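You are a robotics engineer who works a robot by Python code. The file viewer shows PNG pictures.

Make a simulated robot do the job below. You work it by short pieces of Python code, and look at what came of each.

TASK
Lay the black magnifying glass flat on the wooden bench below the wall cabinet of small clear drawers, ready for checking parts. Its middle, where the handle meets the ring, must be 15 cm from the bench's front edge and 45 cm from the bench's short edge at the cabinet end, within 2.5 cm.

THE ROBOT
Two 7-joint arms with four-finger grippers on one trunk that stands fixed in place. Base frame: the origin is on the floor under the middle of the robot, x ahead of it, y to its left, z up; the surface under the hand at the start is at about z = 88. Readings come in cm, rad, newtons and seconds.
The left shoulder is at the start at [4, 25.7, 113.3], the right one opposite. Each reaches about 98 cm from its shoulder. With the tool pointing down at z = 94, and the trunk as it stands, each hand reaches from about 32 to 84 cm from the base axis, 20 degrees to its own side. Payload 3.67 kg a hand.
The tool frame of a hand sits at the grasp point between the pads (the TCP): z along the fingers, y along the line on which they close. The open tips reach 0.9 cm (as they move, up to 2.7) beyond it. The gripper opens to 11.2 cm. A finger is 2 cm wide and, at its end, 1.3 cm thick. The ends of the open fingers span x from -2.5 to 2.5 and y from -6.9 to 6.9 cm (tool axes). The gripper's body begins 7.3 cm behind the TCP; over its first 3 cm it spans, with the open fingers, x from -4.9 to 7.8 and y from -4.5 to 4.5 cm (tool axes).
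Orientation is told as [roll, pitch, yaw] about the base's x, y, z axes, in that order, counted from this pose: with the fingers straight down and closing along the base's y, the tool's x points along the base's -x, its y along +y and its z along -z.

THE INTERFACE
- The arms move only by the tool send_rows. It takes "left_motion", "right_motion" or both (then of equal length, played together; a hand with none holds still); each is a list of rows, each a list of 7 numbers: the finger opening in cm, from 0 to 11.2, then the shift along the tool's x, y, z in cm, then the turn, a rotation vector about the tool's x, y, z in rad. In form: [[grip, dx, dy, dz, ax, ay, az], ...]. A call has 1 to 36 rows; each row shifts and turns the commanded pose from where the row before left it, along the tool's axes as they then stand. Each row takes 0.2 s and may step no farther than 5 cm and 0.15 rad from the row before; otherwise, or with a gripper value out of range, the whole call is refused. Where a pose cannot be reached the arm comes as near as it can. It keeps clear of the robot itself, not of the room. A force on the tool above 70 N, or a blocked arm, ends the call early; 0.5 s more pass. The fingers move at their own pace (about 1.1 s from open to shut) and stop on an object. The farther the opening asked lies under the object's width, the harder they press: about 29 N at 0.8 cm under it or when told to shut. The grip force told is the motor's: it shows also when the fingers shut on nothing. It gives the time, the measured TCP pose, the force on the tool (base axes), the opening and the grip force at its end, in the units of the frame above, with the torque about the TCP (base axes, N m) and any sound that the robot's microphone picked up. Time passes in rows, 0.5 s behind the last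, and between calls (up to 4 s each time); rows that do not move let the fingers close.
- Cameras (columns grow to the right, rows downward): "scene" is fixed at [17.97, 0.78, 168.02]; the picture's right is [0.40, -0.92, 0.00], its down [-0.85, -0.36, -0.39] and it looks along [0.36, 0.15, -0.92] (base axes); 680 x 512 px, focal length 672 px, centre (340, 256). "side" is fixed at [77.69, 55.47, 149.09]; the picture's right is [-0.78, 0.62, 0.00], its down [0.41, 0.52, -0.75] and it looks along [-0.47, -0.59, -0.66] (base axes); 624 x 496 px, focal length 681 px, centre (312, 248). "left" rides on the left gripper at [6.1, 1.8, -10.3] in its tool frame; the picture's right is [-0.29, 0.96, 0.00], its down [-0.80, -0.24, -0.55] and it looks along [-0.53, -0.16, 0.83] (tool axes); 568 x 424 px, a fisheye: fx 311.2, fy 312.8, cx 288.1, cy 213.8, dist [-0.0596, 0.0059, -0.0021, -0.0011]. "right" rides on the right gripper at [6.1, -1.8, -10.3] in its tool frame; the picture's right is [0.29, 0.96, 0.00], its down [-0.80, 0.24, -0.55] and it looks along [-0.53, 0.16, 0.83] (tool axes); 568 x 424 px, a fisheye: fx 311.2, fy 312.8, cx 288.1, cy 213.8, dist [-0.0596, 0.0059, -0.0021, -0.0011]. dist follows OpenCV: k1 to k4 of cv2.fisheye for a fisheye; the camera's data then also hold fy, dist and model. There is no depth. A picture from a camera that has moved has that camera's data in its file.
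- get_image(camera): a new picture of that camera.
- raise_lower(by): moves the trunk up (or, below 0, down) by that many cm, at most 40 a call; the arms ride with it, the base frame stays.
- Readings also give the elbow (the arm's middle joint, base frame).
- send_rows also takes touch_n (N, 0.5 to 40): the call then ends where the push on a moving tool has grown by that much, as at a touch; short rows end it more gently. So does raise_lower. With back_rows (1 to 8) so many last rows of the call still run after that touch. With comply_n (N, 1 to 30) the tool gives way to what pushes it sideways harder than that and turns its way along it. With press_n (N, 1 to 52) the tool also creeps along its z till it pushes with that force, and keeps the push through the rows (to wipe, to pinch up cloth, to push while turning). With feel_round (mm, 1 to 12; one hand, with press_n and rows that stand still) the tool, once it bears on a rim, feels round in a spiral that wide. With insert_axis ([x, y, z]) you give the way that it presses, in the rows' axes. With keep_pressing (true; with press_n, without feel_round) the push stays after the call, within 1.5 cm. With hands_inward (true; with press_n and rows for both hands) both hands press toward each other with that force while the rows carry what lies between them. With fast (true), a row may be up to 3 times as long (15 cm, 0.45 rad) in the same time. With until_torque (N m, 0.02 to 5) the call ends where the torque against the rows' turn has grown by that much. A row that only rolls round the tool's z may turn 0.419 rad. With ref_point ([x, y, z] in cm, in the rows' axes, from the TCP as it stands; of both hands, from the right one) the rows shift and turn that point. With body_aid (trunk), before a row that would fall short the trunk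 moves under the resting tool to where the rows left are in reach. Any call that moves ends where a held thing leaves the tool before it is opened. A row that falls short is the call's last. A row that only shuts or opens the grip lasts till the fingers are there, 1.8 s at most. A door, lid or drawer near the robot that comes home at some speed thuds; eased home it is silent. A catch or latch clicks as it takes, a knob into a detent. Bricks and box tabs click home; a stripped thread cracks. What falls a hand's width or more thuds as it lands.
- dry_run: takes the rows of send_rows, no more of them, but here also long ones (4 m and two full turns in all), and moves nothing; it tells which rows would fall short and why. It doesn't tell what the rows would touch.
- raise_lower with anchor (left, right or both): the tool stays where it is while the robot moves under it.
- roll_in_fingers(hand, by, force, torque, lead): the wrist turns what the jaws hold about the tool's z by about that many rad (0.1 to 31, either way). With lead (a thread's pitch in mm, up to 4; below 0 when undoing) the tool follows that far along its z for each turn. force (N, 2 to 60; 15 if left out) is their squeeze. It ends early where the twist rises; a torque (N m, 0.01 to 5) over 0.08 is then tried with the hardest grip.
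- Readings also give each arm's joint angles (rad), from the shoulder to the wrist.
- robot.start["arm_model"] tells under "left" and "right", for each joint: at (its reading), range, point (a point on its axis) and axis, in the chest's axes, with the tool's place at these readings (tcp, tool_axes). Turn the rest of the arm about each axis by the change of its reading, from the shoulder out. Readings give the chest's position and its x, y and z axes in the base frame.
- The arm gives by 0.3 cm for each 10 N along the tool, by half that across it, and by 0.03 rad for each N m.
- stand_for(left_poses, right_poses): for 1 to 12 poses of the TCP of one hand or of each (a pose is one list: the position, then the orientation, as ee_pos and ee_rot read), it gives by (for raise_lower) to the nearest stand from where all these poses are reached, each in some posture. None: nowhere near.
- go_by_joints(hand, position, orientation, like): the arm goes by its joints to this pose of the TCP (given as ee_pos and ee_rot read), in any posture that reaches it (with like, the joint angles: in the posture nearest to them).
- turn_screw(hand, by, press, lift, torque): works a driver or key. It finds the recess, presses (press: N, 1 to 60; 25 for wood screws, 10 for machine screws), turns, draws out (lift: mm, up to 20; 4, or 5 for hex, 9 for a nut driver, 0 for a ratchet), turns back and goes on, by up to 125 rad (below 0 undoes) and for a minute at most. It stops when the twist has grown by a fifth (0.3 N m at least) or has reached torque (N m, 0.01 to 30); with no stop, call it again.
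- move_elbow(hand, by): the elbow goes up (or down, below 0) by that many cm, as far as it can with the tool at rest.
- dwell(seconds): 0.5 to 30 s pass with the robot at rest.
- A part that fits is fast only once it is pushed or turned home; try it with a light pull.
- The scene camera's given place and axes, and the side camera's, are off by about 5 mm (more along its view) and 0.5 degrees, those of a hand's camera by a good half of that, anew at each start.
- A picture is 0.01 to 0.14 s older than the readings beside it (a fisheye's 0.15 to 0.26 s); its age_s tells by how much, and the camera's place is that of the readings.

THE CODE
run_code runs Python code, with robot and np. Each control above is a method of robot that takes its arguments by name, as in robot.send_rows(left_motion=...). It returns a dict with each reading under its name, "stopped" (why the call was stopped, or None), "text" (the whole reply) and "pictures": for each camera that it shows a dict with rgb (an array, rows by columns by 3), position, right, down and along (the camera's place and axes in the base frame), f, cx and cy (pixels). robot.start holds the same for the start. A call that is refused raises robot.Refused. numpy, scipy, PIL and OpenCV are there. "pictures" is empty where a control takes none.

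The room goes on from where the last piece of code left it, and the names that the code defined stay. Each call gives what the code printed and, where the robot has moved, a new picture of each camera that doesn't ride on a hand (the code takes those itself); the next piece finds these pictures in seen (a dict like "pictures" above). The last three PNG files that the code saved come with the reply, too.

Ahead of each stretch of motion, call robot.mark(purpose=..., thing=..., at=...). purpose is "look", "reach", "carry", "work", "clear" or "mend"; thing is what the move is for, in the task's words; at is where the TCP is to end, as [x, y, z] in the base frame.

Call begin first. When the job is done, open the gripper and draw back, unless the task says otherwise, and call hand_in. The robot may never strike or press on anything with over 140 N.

Request:
begin()

```text
The code runs in /workdir/runs/start0.
t: 0.0
left_ee_pos: [48.39, 36.01, 113.82]
left_ee_rot: [0.0, 0.0, 0.0]
left_force: [-0.5, -0.1, 0.0]
left_moment: [0.0, -0.02, -0.03]
left_gripper_width: 11.21
left_grasp_force: 0.2
left_joint angles: [-0.264, 2.162, 0.55, 1.847, 2.176, -1.609, 0.532]
left_elbow: [12.24, 53.72, 132.83]
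right_ee_pos: [50.51, -3.86, 114.95]
right_ee_rot: [-0.001, -0.001, 0.001]
right_force: [-0.1, 0.3, 0.5]
right_moment: [0.0, -0.01, 0.02]
right_gripper_width: 11.21
right_grasp_force: 0.2
right_joint angles: [1.766, 0.44, -1.223, 1.632, -1.354, 1.981, -1.871]
right_elbow: [36.16, -38.15, 120.99]
trunk travel left (down, up): [-25.3, 26.1]
chest position: [0.53, 0.09, 113.12]
chest axes: [[1.0, 0.0, -0.0043], [0.0, 1.0, -0.0013], [0.0043, 0.0013, 1.0]]
at 0 s; pictures: scene, side
```

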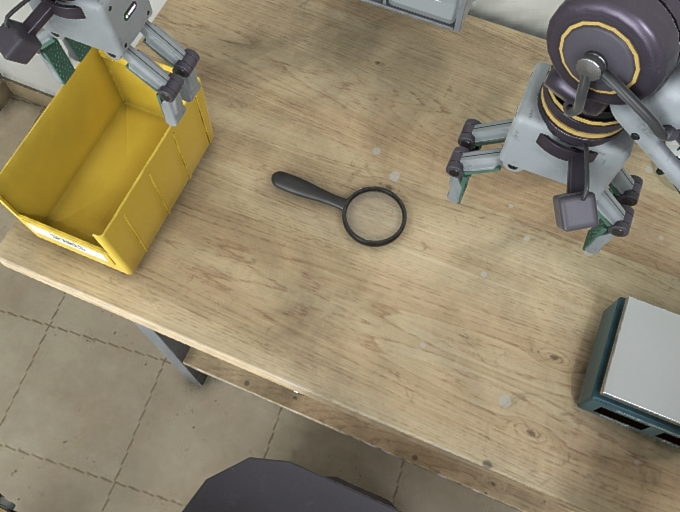

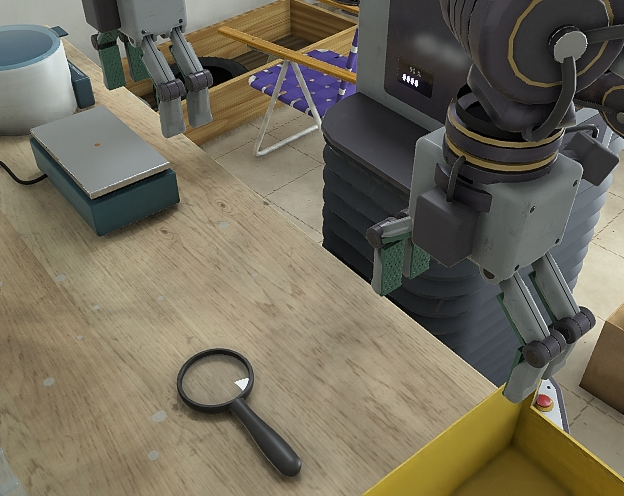

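```python
from PIL import Image
import cv2
print(robot.start.keys())
P0={}
for c in ['scene','side','left','right']:
    r=robot.get_image(camera=c)
    p=r['pictures'][c]; P0[c]=p
    print(c,{k:v for k,v in p.items() if k!='rgb'})
def save(p,name,s=2,box=None):
    im=Image.fromarray(p['rgb'])
    if box: im=im.crop(box)
    im=im.resize((int(im.width*s),int(im.height*s)),Image.BICUBIC); im.save(name)
save(P0['scene'],'scene0.png');save(P0['left'],'left0.png');save(P0['right'],'right0.png')
print(robot.start['arm_model'])
```

```text
dict_keys(['stopped', 'text', 't', 'left_ee_pos', 'left_ee_rot', 'left_force', 'left_moment', 'left_gripper_width', 'left_grasp_force', 'left_joint angles', 'left_elbow', 'right_ee_pos', 'right_ee_rot', 'right_force', 'right_moment', 'right_gripper_width', 'right_grasp_force', 'right_joint angles', 'right_elbow', 'trunk travel left (down, up)', 'chest position', 'chest axes', 'pictures', 'arm_model'])
scene {'position': array([ 17.97,   0.78, 168.02]), 'right': array([ 0.3952, -0.9186,  0.    ]), 'down': array([-0.8467, -0.3643, -0.3878]), 'along': array([ 0.3562,  0.1533, -0.9218]), 'f': 672.1, 'cx': 340.0, 'cy': 256.0, 'age_s': 0.022}
side {'position': array([ 77.69,  55.47, 149.09]), 'right': array([-0.7824,  0.6227,  0.    ]), 'down': array([ 0.4108,  0.5161, -0.7516]), 'along': array([-0.468 , -0.5881, -0.6596]), 'f': 681.4, 'cx': 312.0, 'cy': 248.0, 'age_s': 0.03}
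left {'position': array([ 42.28,  38.04, 124.06]), 'right': array([ 2.879e-01,  9.576e-01, -7.000e-04]), 'down': array([ 0.7979, -0.2395,  0.5531]), 'along': array([ 0.5294, -0.1597, -0.8331]), 'f': 311.2, 'cx': 288.1, 'cy': 213.8, 'fy': 312.8, 'dist': array([-0.0596,  0.0059, -0.0021, -0.0011]), 'model': 'fisheye', 'age_s': 0.217}
right {'position': array([ 44.43,  -5.76, 125.29]), 'right': array([-2.876e-01,  9.578e-01, -5.000e-04]), 'down': array([0.7979, 0.2399, 0.553 ]), 'along': array([ 0.5297,  0.1587, -0.8332]), 'f': 311.2, 'cx': 288.1, 'cy': 213.8, 'fy': 312.8, 'dist': array([-0.0596,  0.0059, -0.0021, -0.0011]), 'model': 'fisheye', 'age_s': 0.2}
{'left': {'at': [-0.26372, 2.16176, 0.54891, 1.84691, 2.17677, -1.60972, 0.5318], 'range': [[-1.15192, 2.96706], [-0.40143, 2.56563], [-2.56563, 2.56563], [0.03491, 2.51327], [-2.86234, 2.86234], [-2.00713, 2.00713], [-3.00197, 3.00197]], 'point': [[3.52, 17.96, 0.13], [3.52, 25.51, 0.14], [5.02, 34.26, 5.83], [11.57, 53.73, 19.75], [23.85, 49.58, 22.18], [47.25, 35.83, 23.4], [47.29, 35.84, 17.9]], 'axis': [[0.0, -1.0, -0.0013], [0.9665, 0.0003, -0.2566], [-0.143, -0.8297, -0.5396], [0.3225, 0.4764, -0.818], [-0.8613, 0.5061, -0.0449], [-0.5064, -0.8623, -0.0056], [-0.0079, -0.0018, 1.0]], 'slides': [False, False, False, False, False, False, False], 'tcp': [47.42, 35.87, 1.25], 'tool_axes': [[-1.0, -0.0008, -0.0079], [-0.0008, 1.0, 0.0018], [0.0079, 0.0018, -1.0]]}, 'right': {'at': [1.76558, 0.43895, -1.2233, 1.63223, -1.3542, 1.9806, -1.87187], 'range': [[-1.15192, 2.96706], [-0.40143, 2.56563], [-2.56563, 2.56563], [0.03491, 2.51327], [-2.86234, 2.86234], [-2.00713, 2.00713], [-3.00197, 3.00197]], 'point': [[3.52, -18.25, 0.08], [3.52, -25.8, 0.07], [12.87, -30.28, 1.96], [35.75, -37.99, 7.69], [42.12, -28.01, 13.49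], [49.44, -4.24, 24.41], [49.48, -4.23, 18.91]], 'axis': [[0.0, -1.0, -0.0013], [0.1978, 0.0013, -0.9802], [0.8873, -0.4253, 0.1785], [-0.3278, -0.3093, 0.8927], [0.2693, 0.8751, 0.4022], [-0.9548, 0.2971, -0.0069], [0.0078, 0.0019, -1.0]], 'slides': [False, False, False, False, False, False, False], 'tcp': [49.61, -4.2, 2.26], 'tool_axes': [[-1.0, 0.0006, -0.0078], [0.0005, 1.0, 0.0019], [0.0078, 0.0019, -1.0]]}}
at 0 s; pictures: scene0.png, left0.png, right0.png
```

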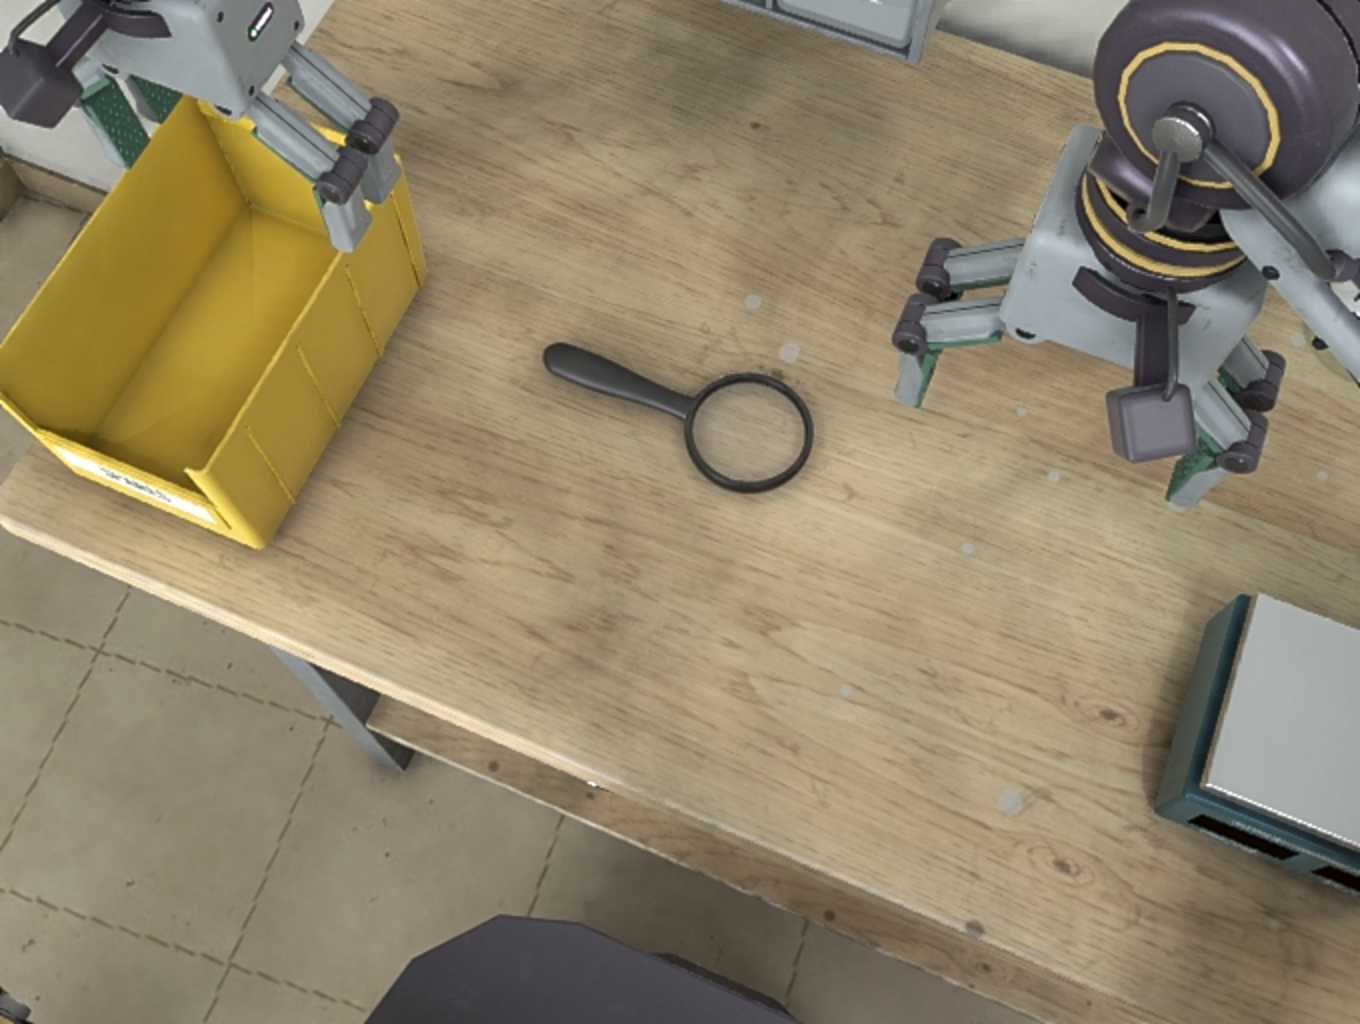

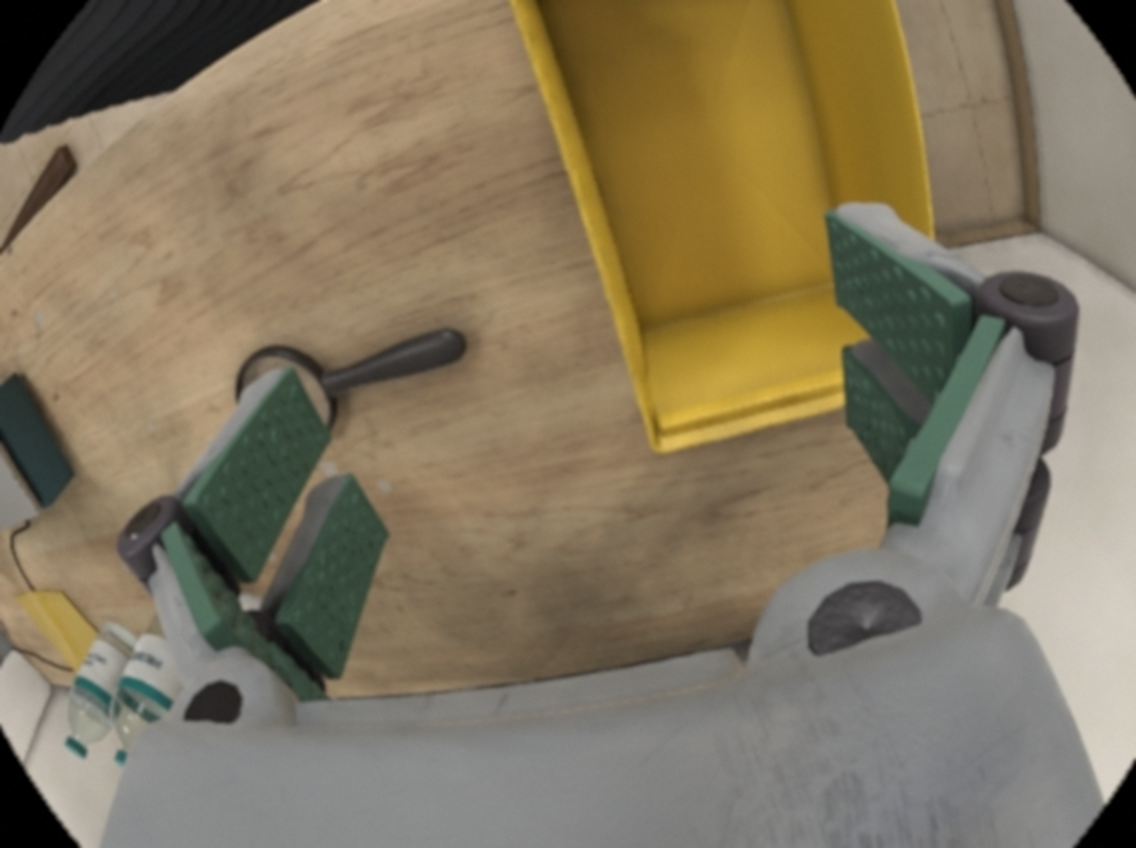

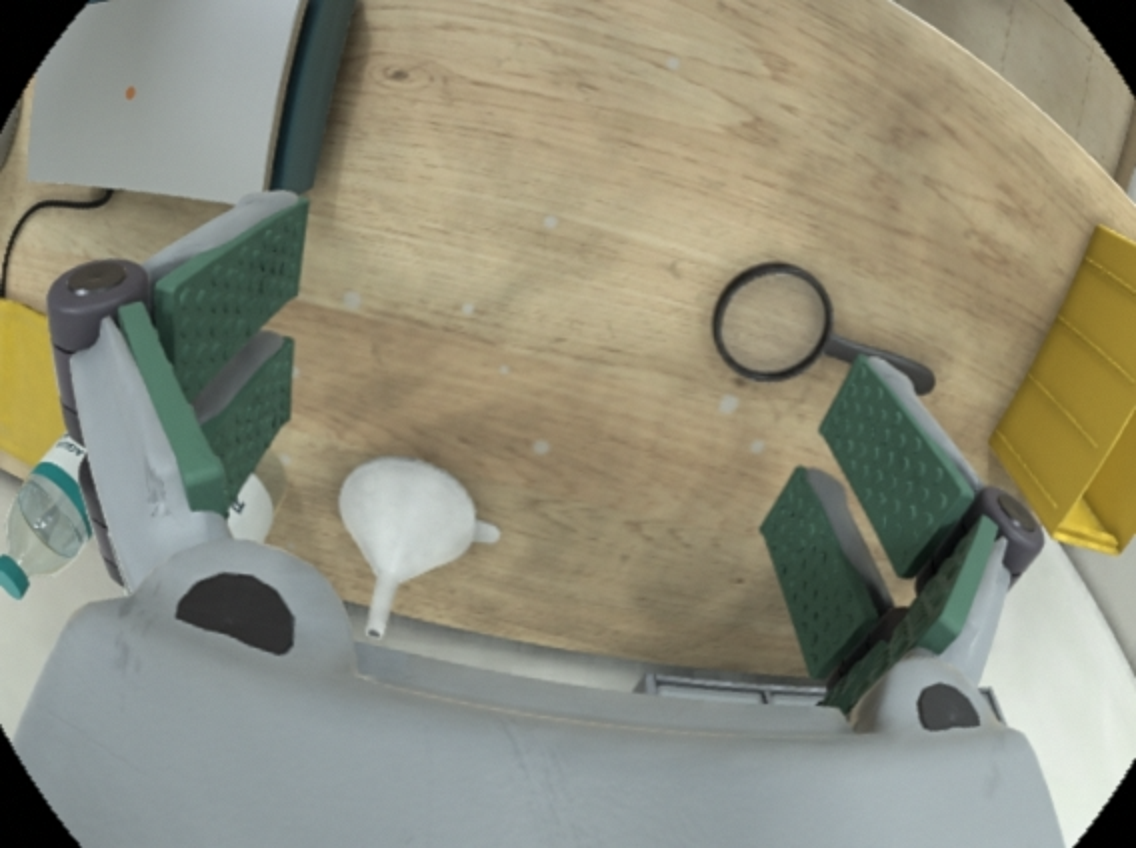

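```python
def ray(p,u,v):
    if p.get('model')=='fisheye':
        K=np.array([[p['f'],0,p['cx']],[0,p['fy'],p['cy']],[0,0,1.]])
        x,y=cv2.fisheye.undistortPoints(np.array([[[u,v]]],float),K,np.array(p['dist'],float))[0,0]
    else:
        x,y=(u-p['cx'])/p['f'],(v-p['cy'])/p['f']
    d=x*p['right']+y*p['down']+p['along']
    return np.array(p['position'],float),d/np.linalg.norm(d)
def onz(p,u,v,z):
    o,d=ray(p,u,v); return o+d*(z-o[2])/d[2]
def proj(p,X):
    X=np.asarray(X,float); D=X-p['position']
    x,y,z=D@p['right'],D@p['down'],D@p['along']
    if p.get('model')=='fisheye':
        r=np.hypot(x,y)+1e-9; th=np.arctan2(r,z); k=p['dist']
        td=th*(1+k[0]*th**2+k[1]*th**4+k[2]*th**6+k[3]*th**8)
        return np.stack([p['f']*td*x/r+p['cx'],p['fy']*td*y/r+p['cy']],-1)
    return np.stack([p['f']*x/z+p['cx'],p['f']*y/z+p['cy']],-1)
def tri(obs):
    A=np.zeros((3,3));b=np.zeros(3);R=[]
    for p,u,v in obs:
        o,d=ray(p,u,v);M=np.eye(3)-np.outer(d,d);A+=M;b+=M@o;R.append((o,M))
    X=np.linalg.solve(A,b)
    return X,[round(float(np.linalg.norm(M@(X-o))),2) for o,M in R]
def ortho(p,z,xr,yr,s=10,grid=5):
    xs=np.arange(xr[1],xr[0],-1/s);ys=np.arange(yr[1],yr[0],-1/s)
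    X,Y=np.meshgrid(xs,ys,indexing='ij')
    uv=proj(p,np.stack([X,Y,np.full_like(X,z)],-1)).astype(np.float32)
    im=cv2.remap(np.ascontiguousarray(p['rgb']),uv[...,0],uv[...,1],cv2.INTER_CUBIC)
    if grid:
        ov=im.copy()
        for x in np.arange(np.ceil(xr[0]/grid)*grid,xr[1],grid):
            r=int(round((xr[1]-x)*s));cv2.line(ov,(0,r),(im.shape[1],r),(0,0,255),1);cv2.putText(im,'%g'%x,(2,r-2),0,0.4,(255,0,0),1);cv2.putText(ov,'%g'%x,(2,r-2),0,0.4,(255,0,0),1)
        for y in np.arange(np.ceil(yr[0]/grid)*grid,yr[1],grid):
            c=int(round((yr[1]-y)*s));cv2.line(ov,(c,0),(c,im.shape[0]),(0,0,255),1);cv2.putText(im,'%g'%y,(c+2,12),0,0.4,(255,0,0),1);cv2.putText(ov,'%g'%y,(c+2,12),0,0.4,(255,0,0),1)
        im=cv2.addWeighted(im,0.7,ov,0.3,0)
    return im
S,D,L,R=P0['scene'],P0['side'],P0['left'],P0['right']
print('spot1',tri([(S,394.5,176),(D,158,416),(R,364,202),(L,164,234)]))
print('spot2',tri([(S,376.3,150.6),(D,153,455),(R,378.3,223),(L,192,243)]))
print('spot3',tri([(S,483.6,274.3),(R,275.3,111)]))
print('spot4',tri([(S,422.5,345),(R,336,32)]))
for n,p in [('scene',S),('side',D),('left',L)]:
    Image.fromarray(ortho(p,88,(15,95),(-30,70),11)).save('o_%s.png'%n)
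```

```text
spot1 (array([63.42208497, 11.5786315 , 87.41710484]), [0.61, 0.4, 0.11, 0.41])
spot2 (array([66.2040487 , 15.41275861, 87.42069295]), [0.6, 0.32, 0.14, 0.43])
spot3 (array([55.16984575, -4.15599248, 84.69677521]), [0.24, 0.24])
spot4 (array([42.38965035, -0.11301417, 86.43162233]), [0.27, 0.27])
at 0 s; pictures: o_scene.png, o_side.png, o_left.png
```

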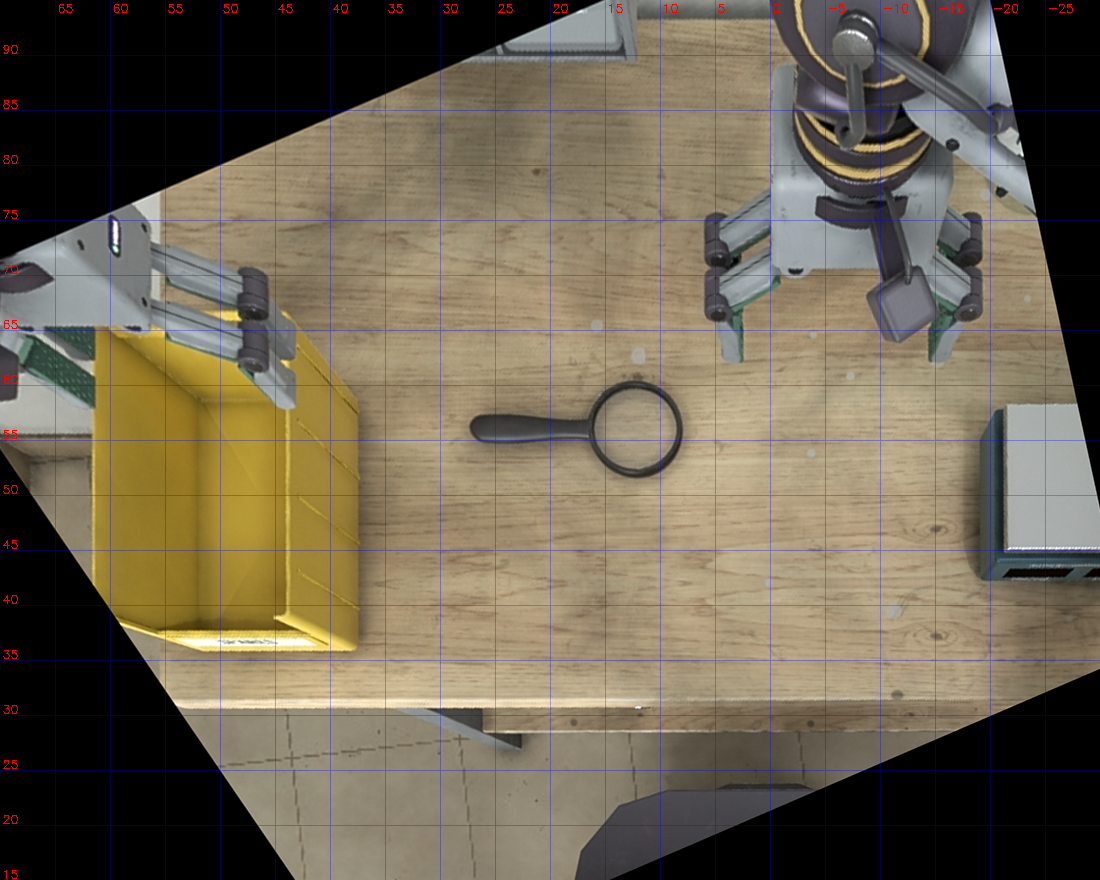

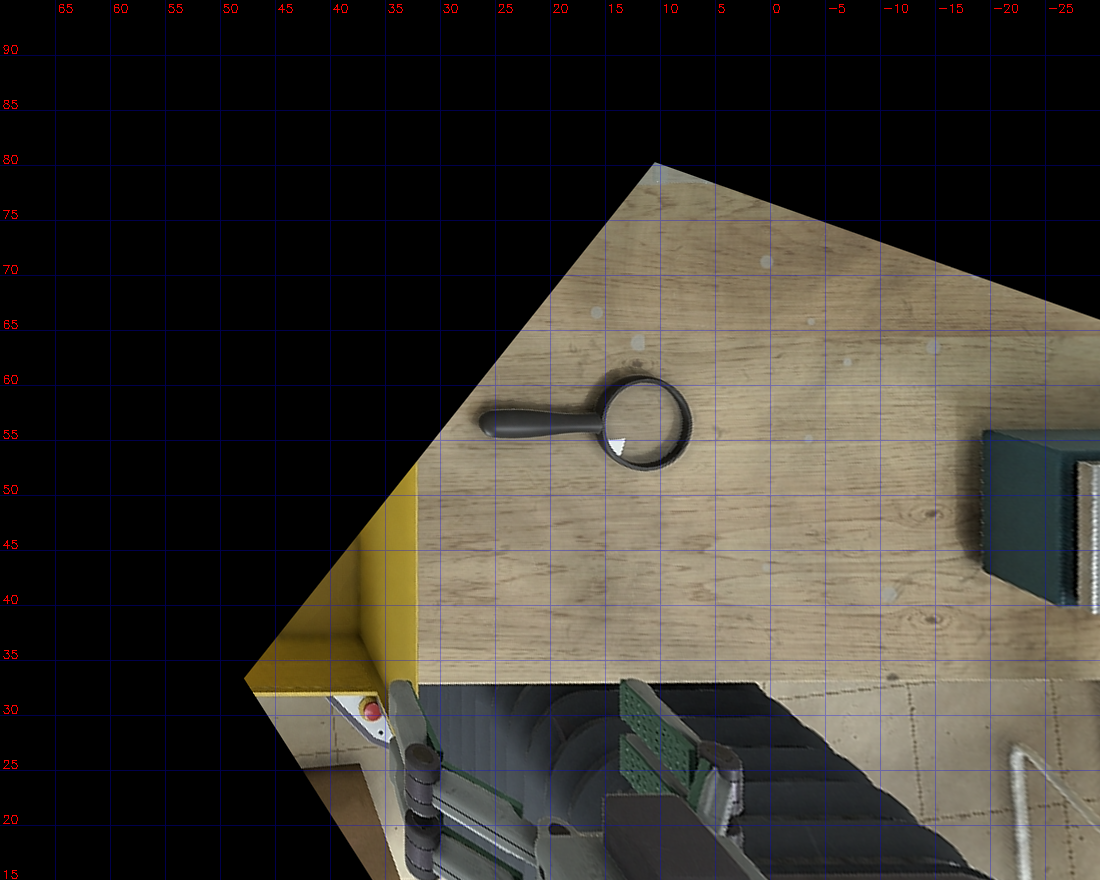

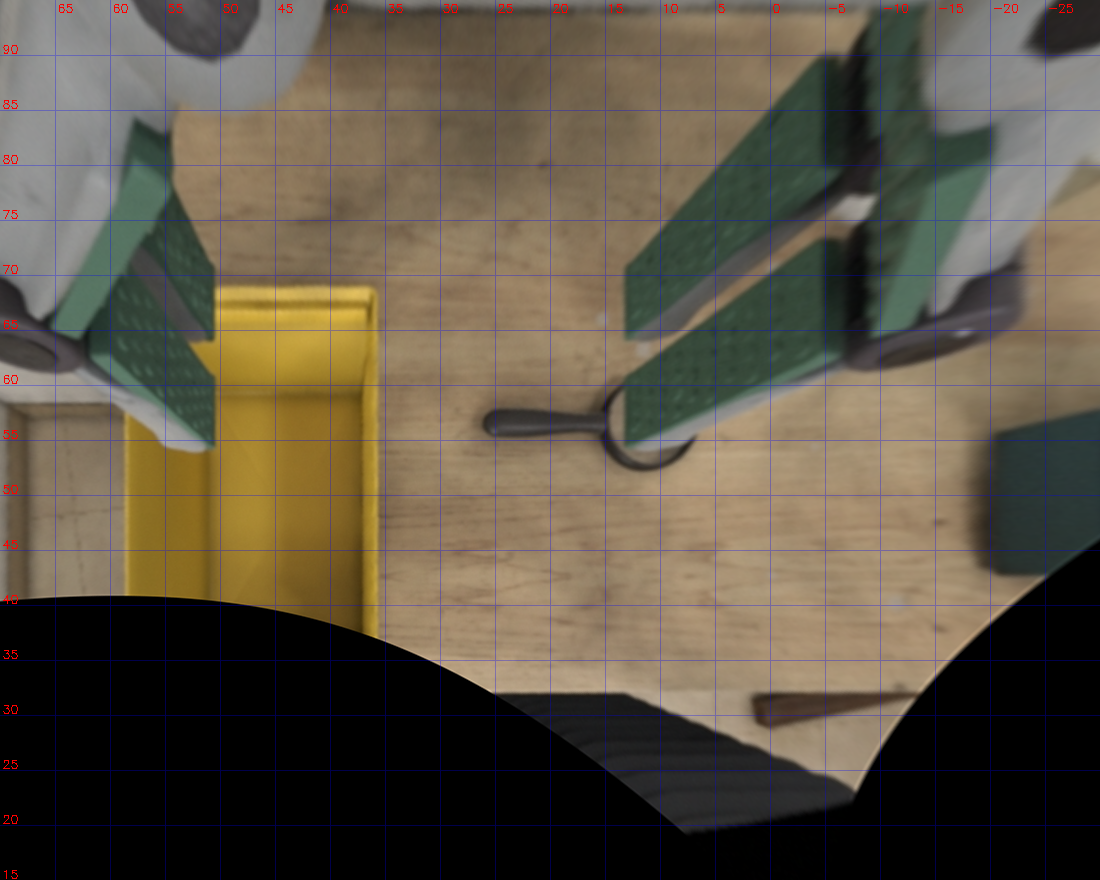

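```python
Image.fromarray(ortho(R,87.6,(15,100),(-30,70),11)).save('o_right.png')
def crop(p,box,s):
    im=Image.fromarray(p['rgb']).crop(box); return im.resize((int(im.width*s),int(im.height*s)),Image.BICUBIC)
W=Image.new('RGB',(1400,1000))
W.paste(crop(S,(0,200,70,300),6),(0,0))
W.paste(crop(S,(130,0,200,50),6),(430,0))
W.paste(crop(S,(350,0,490,50),6),(430,310))
W.paste(crop(S,(260,160,420,256),4),(0,610))
W.paste(crop(D,(165,340,315,485),2.6),(650,610))
W.save('crops.png')
save(D,'side0.png',2)
print(onz(D,70,45,87.6),onz(D,190,140,87.6),onz(D,500,388,87.6))
```

```text
[ 33.58380582 -80.44271455  87.6       ] [ 32.97504419 -33.42928375  87.6       ] [32.40749956 32.03361906 87.6       ]
at 0 s; pictures: o_right.png, crops.png, side0.png
```

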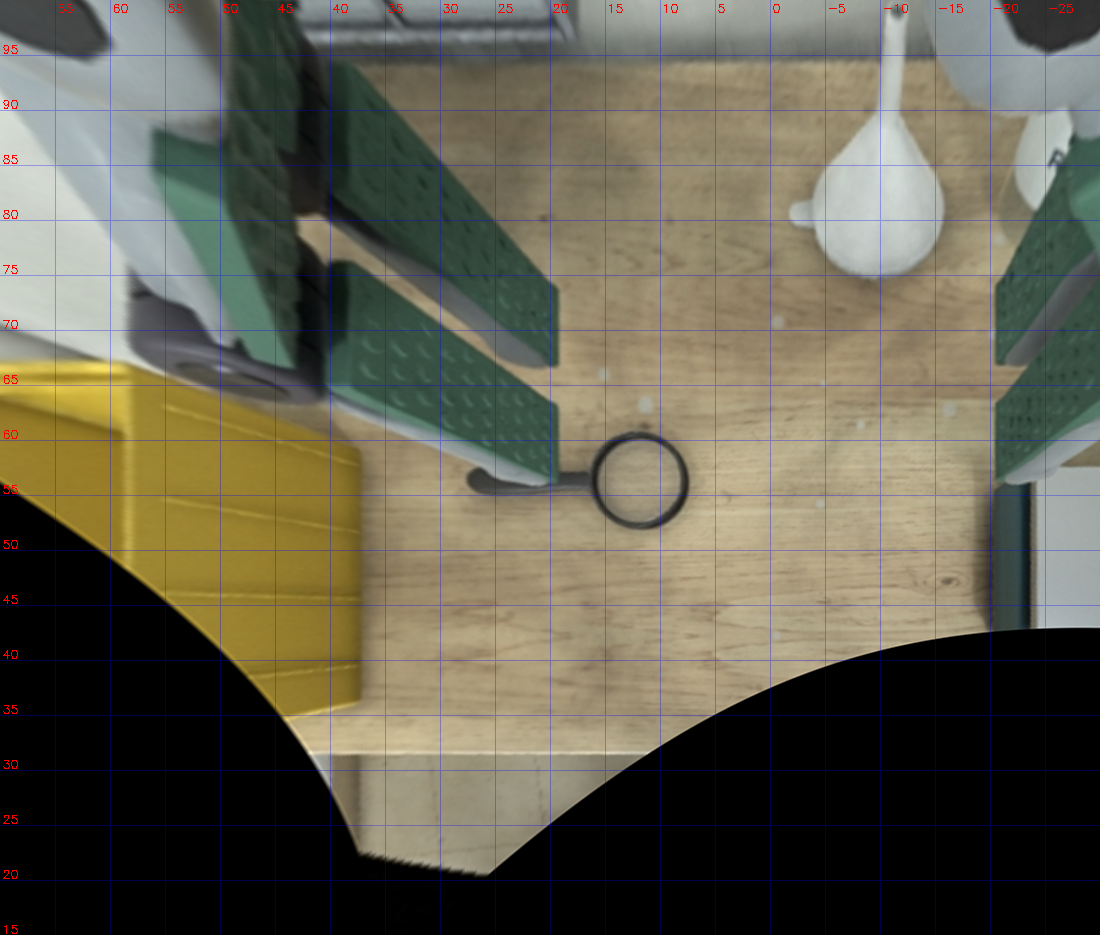

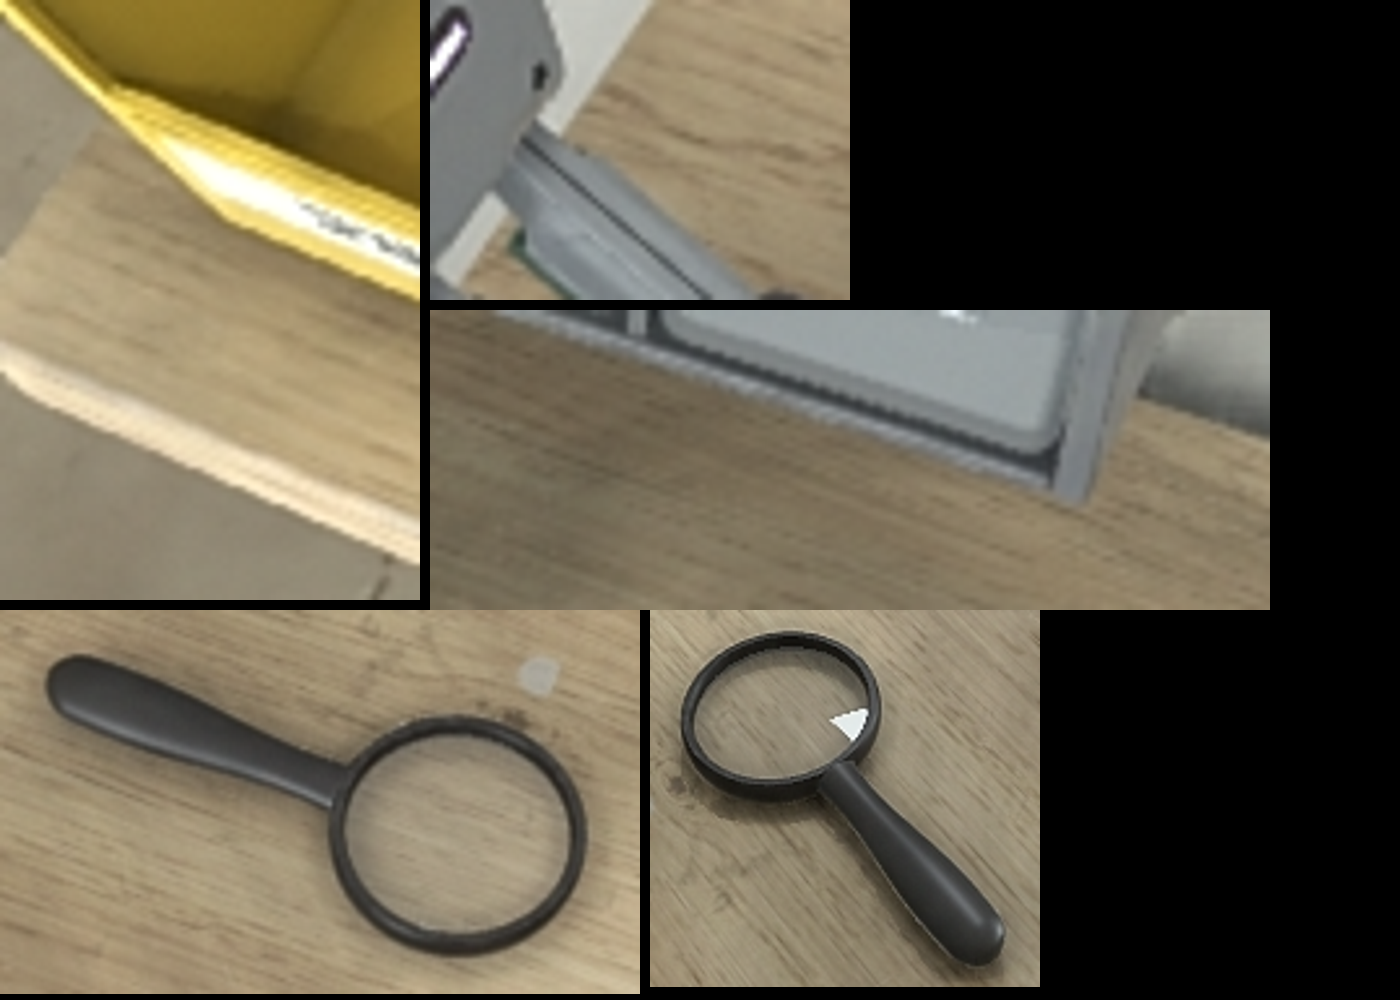

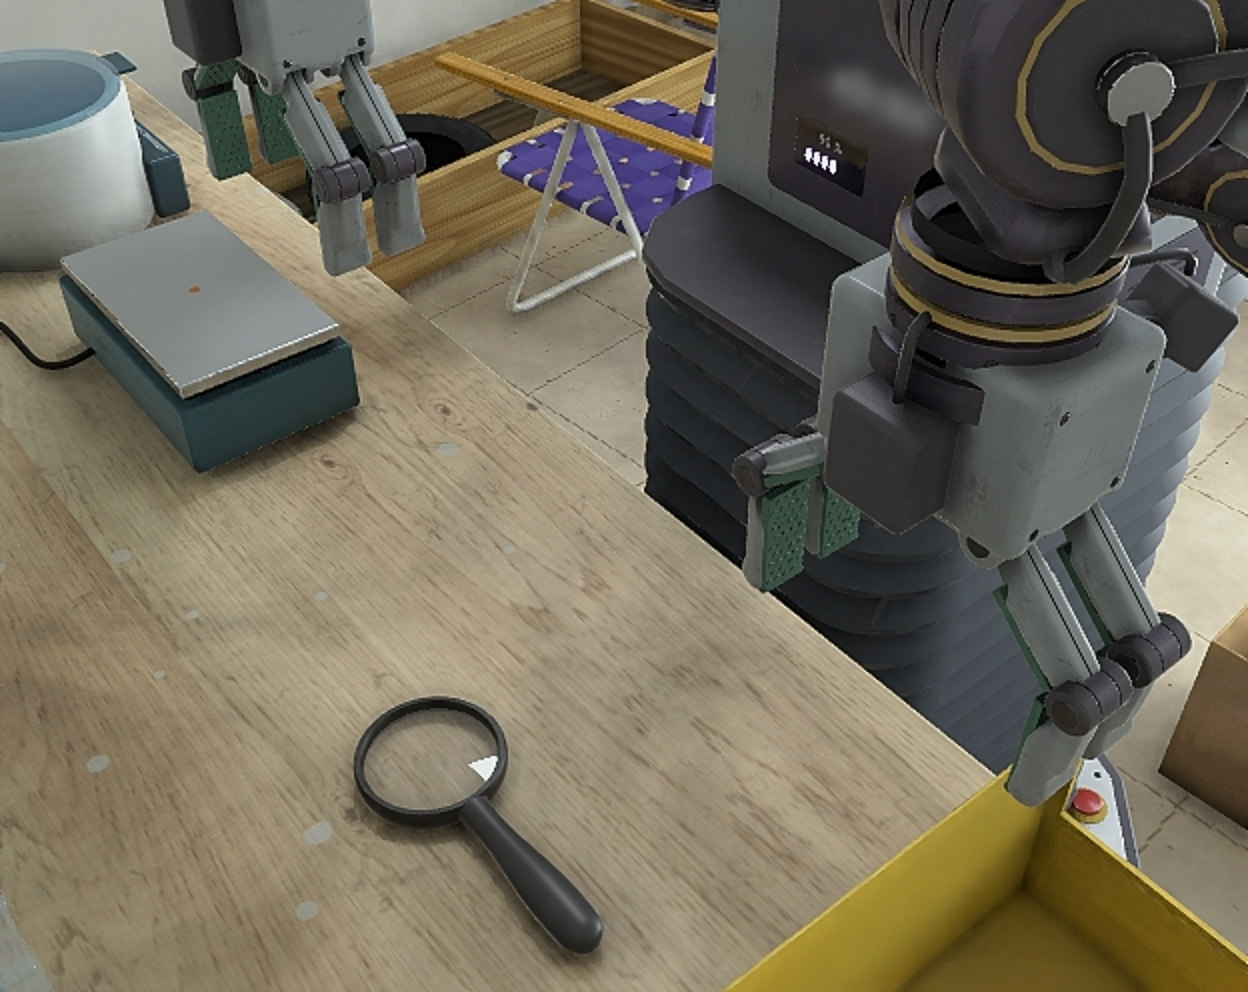

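```python
from scipy.optimize import least_squares
from scipy.spatial.transform import Rotation as Ro
def hp(p,z,xr,yr,s):
    g=cv2.cvtColor(ortho(p,z,xr,yr,s,0),cv2.COLOR_RGB2GRAY).astype(np.float32)
    return cv2.GaussianBlur(g,(0,0),1.2)-cv2.GaussianBlur(g,(0,0),8)
def woodmask(p,z,xr,yr,s):
    im=ortho(p,z,xr,yr,s,0); h=cv2.cvtColor(cv2.GaussianBlur(im,(0,0),2),cv2.COLOR_RGB2HSV)
    return (h[...,0]>8)&(h[...,0]<30)&(h[...,1]>18)&(h[...,1]<135)&(h[...,2]>85)
def matches(pa,pb,z=87.6,xr=(33,93),yr=(-20,55),s=8,w=20,sr=14,step=16,th=0.7):
    A,B=hp(pa,z,xr,yr,s),hp(pb,z,xr,yr,s);ma,mb=woodmask(pa,z,xr,yr,s),woodmask(pb,z,xr,yr,s);out=[]
    for r in range(w+sr,A.shape[0]-w-sr,step):
        for c in range(w+sr,A.shape[1]-w-sr,step):
            if ma[r-w-6:r+w+6,c-w-6:c+w+6].mean()<0.99 or mb[r-w-10:r+w+10,c-w-10:c+w+10].mean()<0.99: continue
            m=cv2.matchTemplate(B[r-w-sr:r+w+sr+1,c-w-sr:c+w+sr+1],A[r-w:r+w+1,c-w:c+w+1],cv2.TM_CCOEFF_NORMED)
            _,mx,_,(j,i)=cv2.minMaxLoc(m)
            if mx<th or min(i,j)<1 or max(i,j)>2*sr-1: continue
            di=0.5*(m[i-1,j]-m[i+1,j])/(m[i-1,j]-2*m[i,j]+m[i+1,j]);dj=0.5*(m[i,j-1]-m[i,j+1])/(m[i,j-1]-2*m[i,j]+m[i,j+1])
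            Xa=[xr[1]-r/s,yr[1]-c/s,z];Xb=[xr[1]-(r+i+di-sr)/s,yr[1]-(c+j+dj-sr)/s,z]
            out.append((proj(pa,Xa),proj(pb,Xb)))
    return out
def corr(p,q):
    M=np.stack([p['right'],p['down'],p['along']],1)
    M2=M@Ro.from_rotvec(q[3:]).as_matrix();r=dict(p)
    r['position']=p['position']+M@q[:3];r['right'],r['down'],r['along']=M2.T;return r
def camdirs(p,uv):
    M=np.stack([p['right'],p['down'],p['along']],1)
    return np.array([np.linalg.solve(M,ray(p,*a)[1]) for a in uv])
names=['scene','side','left','right']
views=[(n,P0[n]) for n in names]
def build(views):
    PM=[]
    for i in range(len(views)):
        for j in range(i+1,len(views)):
            m=matches(views[i][1],views[j][1]);print(views[i][0],views[j][0],len(m))
            if len(m)>3: PM.append((i,j,camdirs(views[i][1],[a for a,b in m]),camdirs(views[j][1],[b for a,b in m])))
    return PM
def hit(p,d,z):
    M=np.stack([p['right'],p['down'],p['along']],1);w=d@M.T;return p['position']+w*((z-p['position'][2])/w[:,2])[:,None]
def solve(views,PM):
    sig=np.array([[.4,.4,.7,.007,.007,.007]]*2+[[.25,.25,.35,.004,.004,.004]]*2).ravel()
    def f(x):
        Q=dict(zip(names,x[:24].reshape(4,6)));C=[corr(p,Q[n]) for n,p in views];r=[]
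        for i,j,a,b in PM:
            e=((hit(C[i],a,x[24])-hit(C[j],b,x[24]))[:,:2]/[0.1,0.2]).ravel()
            r.append(e/(1+e**2)**0.25)
        return np.concatenate(r+[x[:24]/sig])
    s=least_squares(f,np.r_[np.zeros(24),87.6],x_scale=np.r_[sig,0.5])
    cov=np.linalg.inv(s.jac.T@s.jac)
    print(np.round(s.x[:24].reshape(4,6),4),'z',s.x[24],'+-',cov[24,24]**.5,'rms',np.sqrt(np.mean(s.fun[:-24]**2)))
    return dict(zip(names,s.x[:24].reshape(4,6))),s.x[24]
PM=build(views);Q,ZT=solve(views,PM)
Sc,Dc,Lc,Rc=[corr(P0[n],Q[n]) for n in names]
print('short edge',[onz(Sc,u,v,ZT).round(2) for u,v in [(0,243),(8,231),(15,221),(166.5,0),(152,21),(135,46)]])
print('front side',[onz(Dc,u,v,ZT).round(2) for u,v in [(190,140),(500,388),(323,247)]])
print('front scene top',[onz(Sc,u,v,ZT).round(2) for u,v in [(0,256.5),(69.5,286)]])
W=np.vstack([np.hstack([ortho(p,ZT+1.2,(48,64),(4,32),24,2) for p in pr]) for pr in [(Sc,Dc),(Lc,Rc)]])
Image.fromarray(W).save('mag.png')
W=np.vstack([ortho(p,ZT,(27,38),(-10,60),20,2) for p in (Sc,Dc,Lc,Rc)])
Image.fromarray(W).save('edge.png')
```

```text
scene side 200
scene left 327
scene right 254
side left 169
side right 229
left right 200
[[ 1.698e-01 -2.860e-02  1.228e-01  2.400e-03  6.100e-03  1.100e-03]
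 [ 2.261e-01 -3.036e-01 -4.100e-03  4.600e-03  9.000e-04  2.300e-03]
 [ 1.250e-02 -6.700e-03 -1.654e-01  6.000e-04 -7.000e-04  3.000e-04]
 [-3.300e-03  2.530e-02  3.761e-01 -3.300e-03  4.600e-03  3.200e-03]] z 87.93086053206916 +- 0.2950798249078698 rms 0.12898434958123425
short edge [array([33.71, 54.88, 87.93]), array([35.57, 54.9 , 87.93]), array([37.16, 54.89, 87.93]), array([78.25, 54.86, 87.93]), array([73.76, 54.87, 87.93]), array([68.61, 54.86, 87.93])]
front side [array([ 32.08, -34.15,  87.93]), array([31.86, 31.82, 87.93]), array([32.04,  1.05, 87.93])]
front scene top [array([32.1 , 53.79, 87.93]), array([32.14, 43.4 , 87.93])]
at 0 s; pictures: mag.png, edge.png
```

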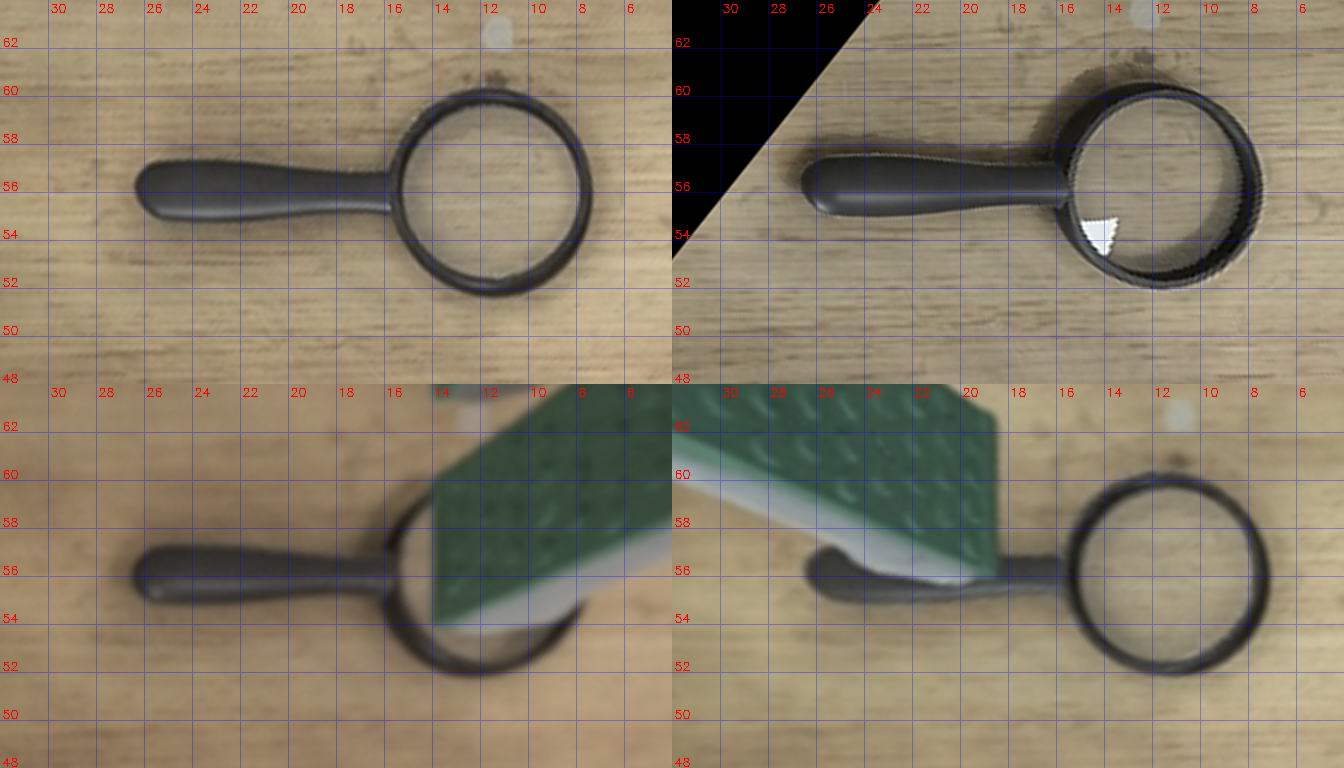

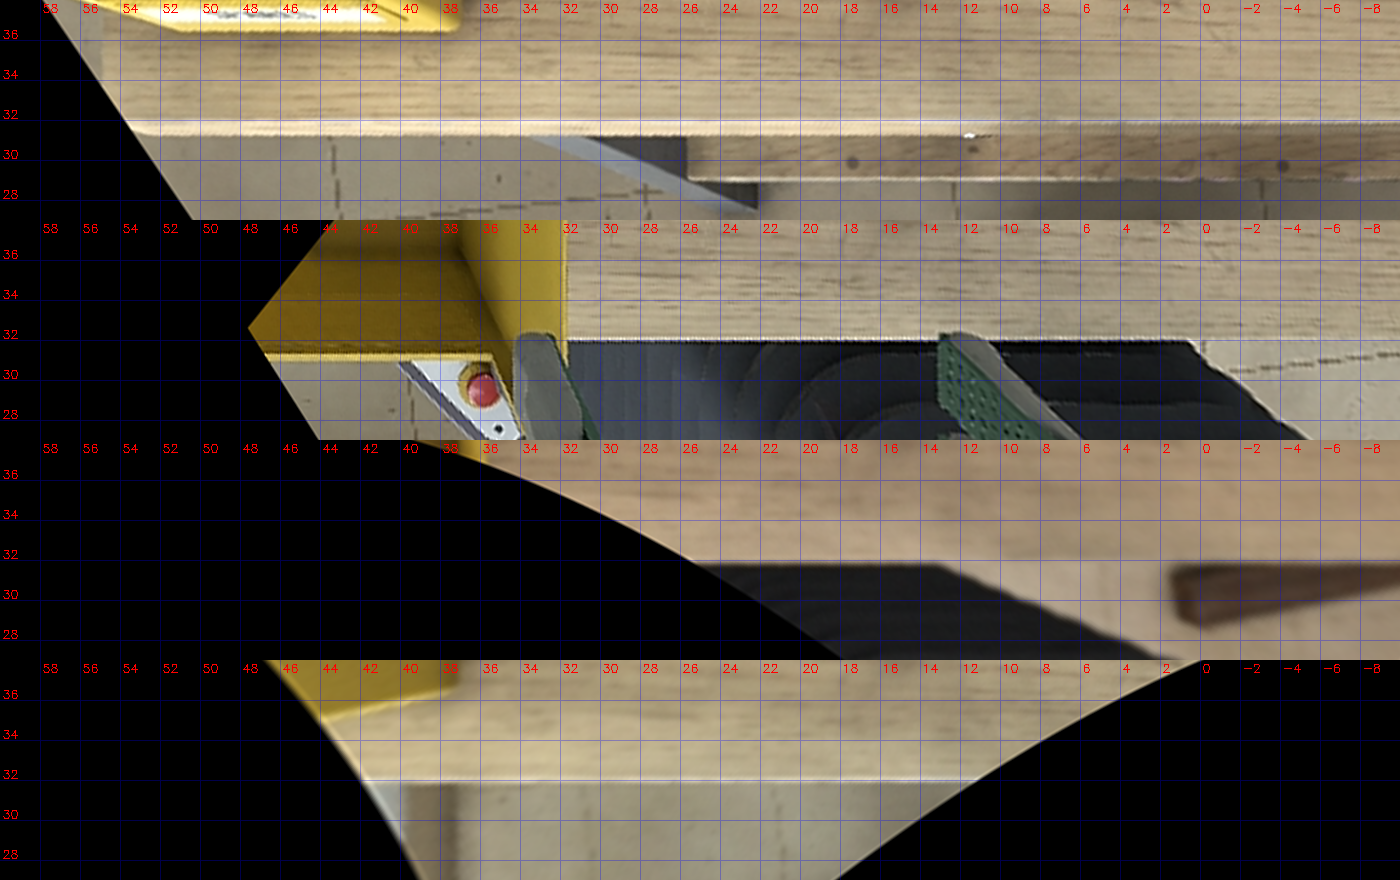

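```python
R0=np.diag([-1.,1,-1])
def rot(e): return Ro.from_euler('xyz',e).as_matrix()@R0
def rows_from(p0,Ra,poses):
    rows=[];p=np.array(p0,float);Rm=Ra
    for g,q,Rq in poses:
        rows.append([float(g)]+list(map(float,Rm.T@(np.array(q)-p)))+list(map(float,Ro.from_matrix(Rm.T@Rq).as_rotvec())));p=np.array(q,float);Rm=Rq
    return rows
def ss(t): t=np.clip(t,0,1);return t*t*(3-2*t)
st=robot.start
p0=np.array(st['left_ee_pos']);yaw=-np.pi/2-0.012
hov=np.array([56.15,19.8,95.5]);N=18;poses=[]
for k in range(1,N+1):
    t=k/N;a=ss(t/0.9);b=ss((t-0.1)/0.9)
    q=np.r_[p0[:2]+(hov-p0)[:2]*a,p0[2]+(hov-p0)[2]*b]
    poses.append((11.2+(5.5-11.2)*min(1,k/12),q,rot([0,0,yaw*ss(t/0.95)])))
reach=rows_from(p0,rot(st['left_ee_rot']),poses)
print(np.abs(np.array(reach)).max(0))
Rg=rot([0,0,yaw])
full=rows_from(p0,rot(st['left_ee_rot']),poses+[(5.5,[56.15,19.8,90.8],Rg),(2,[56.15,19.8,94],Rg),(2,[47,13.7,94],Rg),(2,[47,13.7,90.8],Rg),(5,[47,13.7,96],Rg),(5,[47,22,108],Rg)])
print(robot.dry_run(left_motion=full)['text'])
print('bin top',tri([(Lc,328,225),(Rc,528,269)]))
```

```text
[10.725       1.55359637  1.0665912   1.6900051   0.          0.
  0.13867876]
every row is in reach
bin top (array([ 59.19981402,  36.7883108 , 100.97925082]), [0.03, 0.03])
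at 0 s; pictures: scene, side
```

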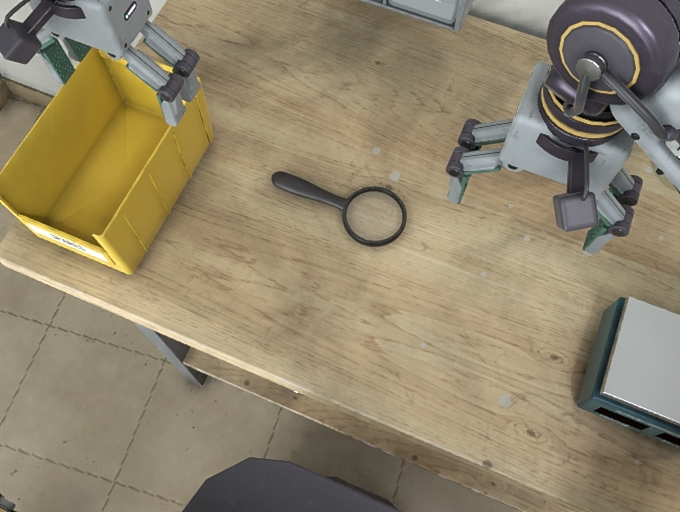

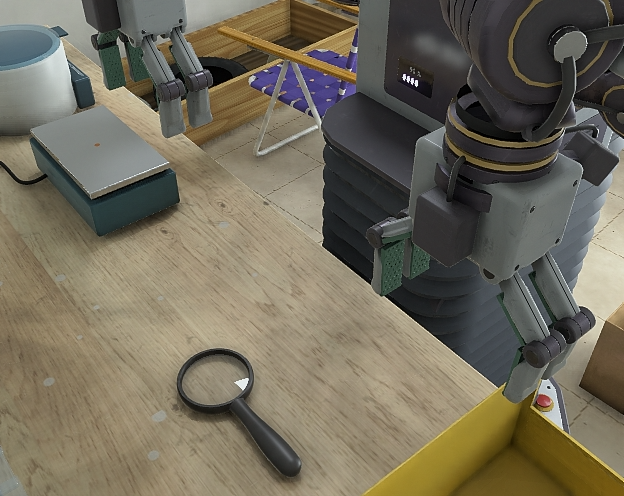

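```python
robot.mark(purpose='reach',thing='black magnifying glass',at=[56.15,19.8,90.8])
r=robot.send_rows(left_motion=reach);print(r['text'])
L1=robot.get_image(camera='left')['pictures']['left'];save(L1,'left1.png')
D1=robot.get_image(camera='side')['pictures']['side'];S1=robot.get_image(camera='scene')['pictures']['scene'];R1=robot.get_image(camera='right')['pictures']['right']
Image.fromarray(ortho(corr(L1,Q['left']),ZT+1.0,(48,64),(4,32),36,2)).save('mag.png')
save(R1,'right1.png')
```

```text
t: 4.9
left_ee_pos: [56.17, 20.0, 95.65]
left_ee_rot: [-0.004, 0.0, -1.577]
left_force: [0.4, -0.2, -0.3]
left_moment: [0.0, 0.0, 0.03]
left_gripper_width: 5.51
left_grasp_force: 0.1
left_joint angles: [-0.883, 2.459, 0.829, 1.787, 2.046, -1.236, -0.752]
left_elbow: [27.68, 46.0, 130.07]
right_ee_pos: [50.51, -3.9, 114.93]
right_ee_rot: [-0.003, 0.0, 0.001]
right_force: [-0.7, 0.3, -1.1]
right_moment: [0.0, 0.0, 0.0]
right_gripper_width: 11.21
right_grasp_force: 0.1
right_joint angles: [1.766, 0.438, -1.223, 1.634, -1.353, 1.981, -1.869]
right_elbow: [36.16, -38.15, 120.99]
left joints allow a turn about the tool's z of: [2.269, -3.84]
trunk travel left (down, up): [-25.3, 26.1]
chest position: [0.6, 0.04, 113.19]
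chest axes: [[1.0, 0.0, -0.0049], [0.0, 1.0, -0.0006], [0.0049, 0.0006, 1.0]]
at 5 s; pictures: scene, side, left1.png, mag.png, right1.png
```

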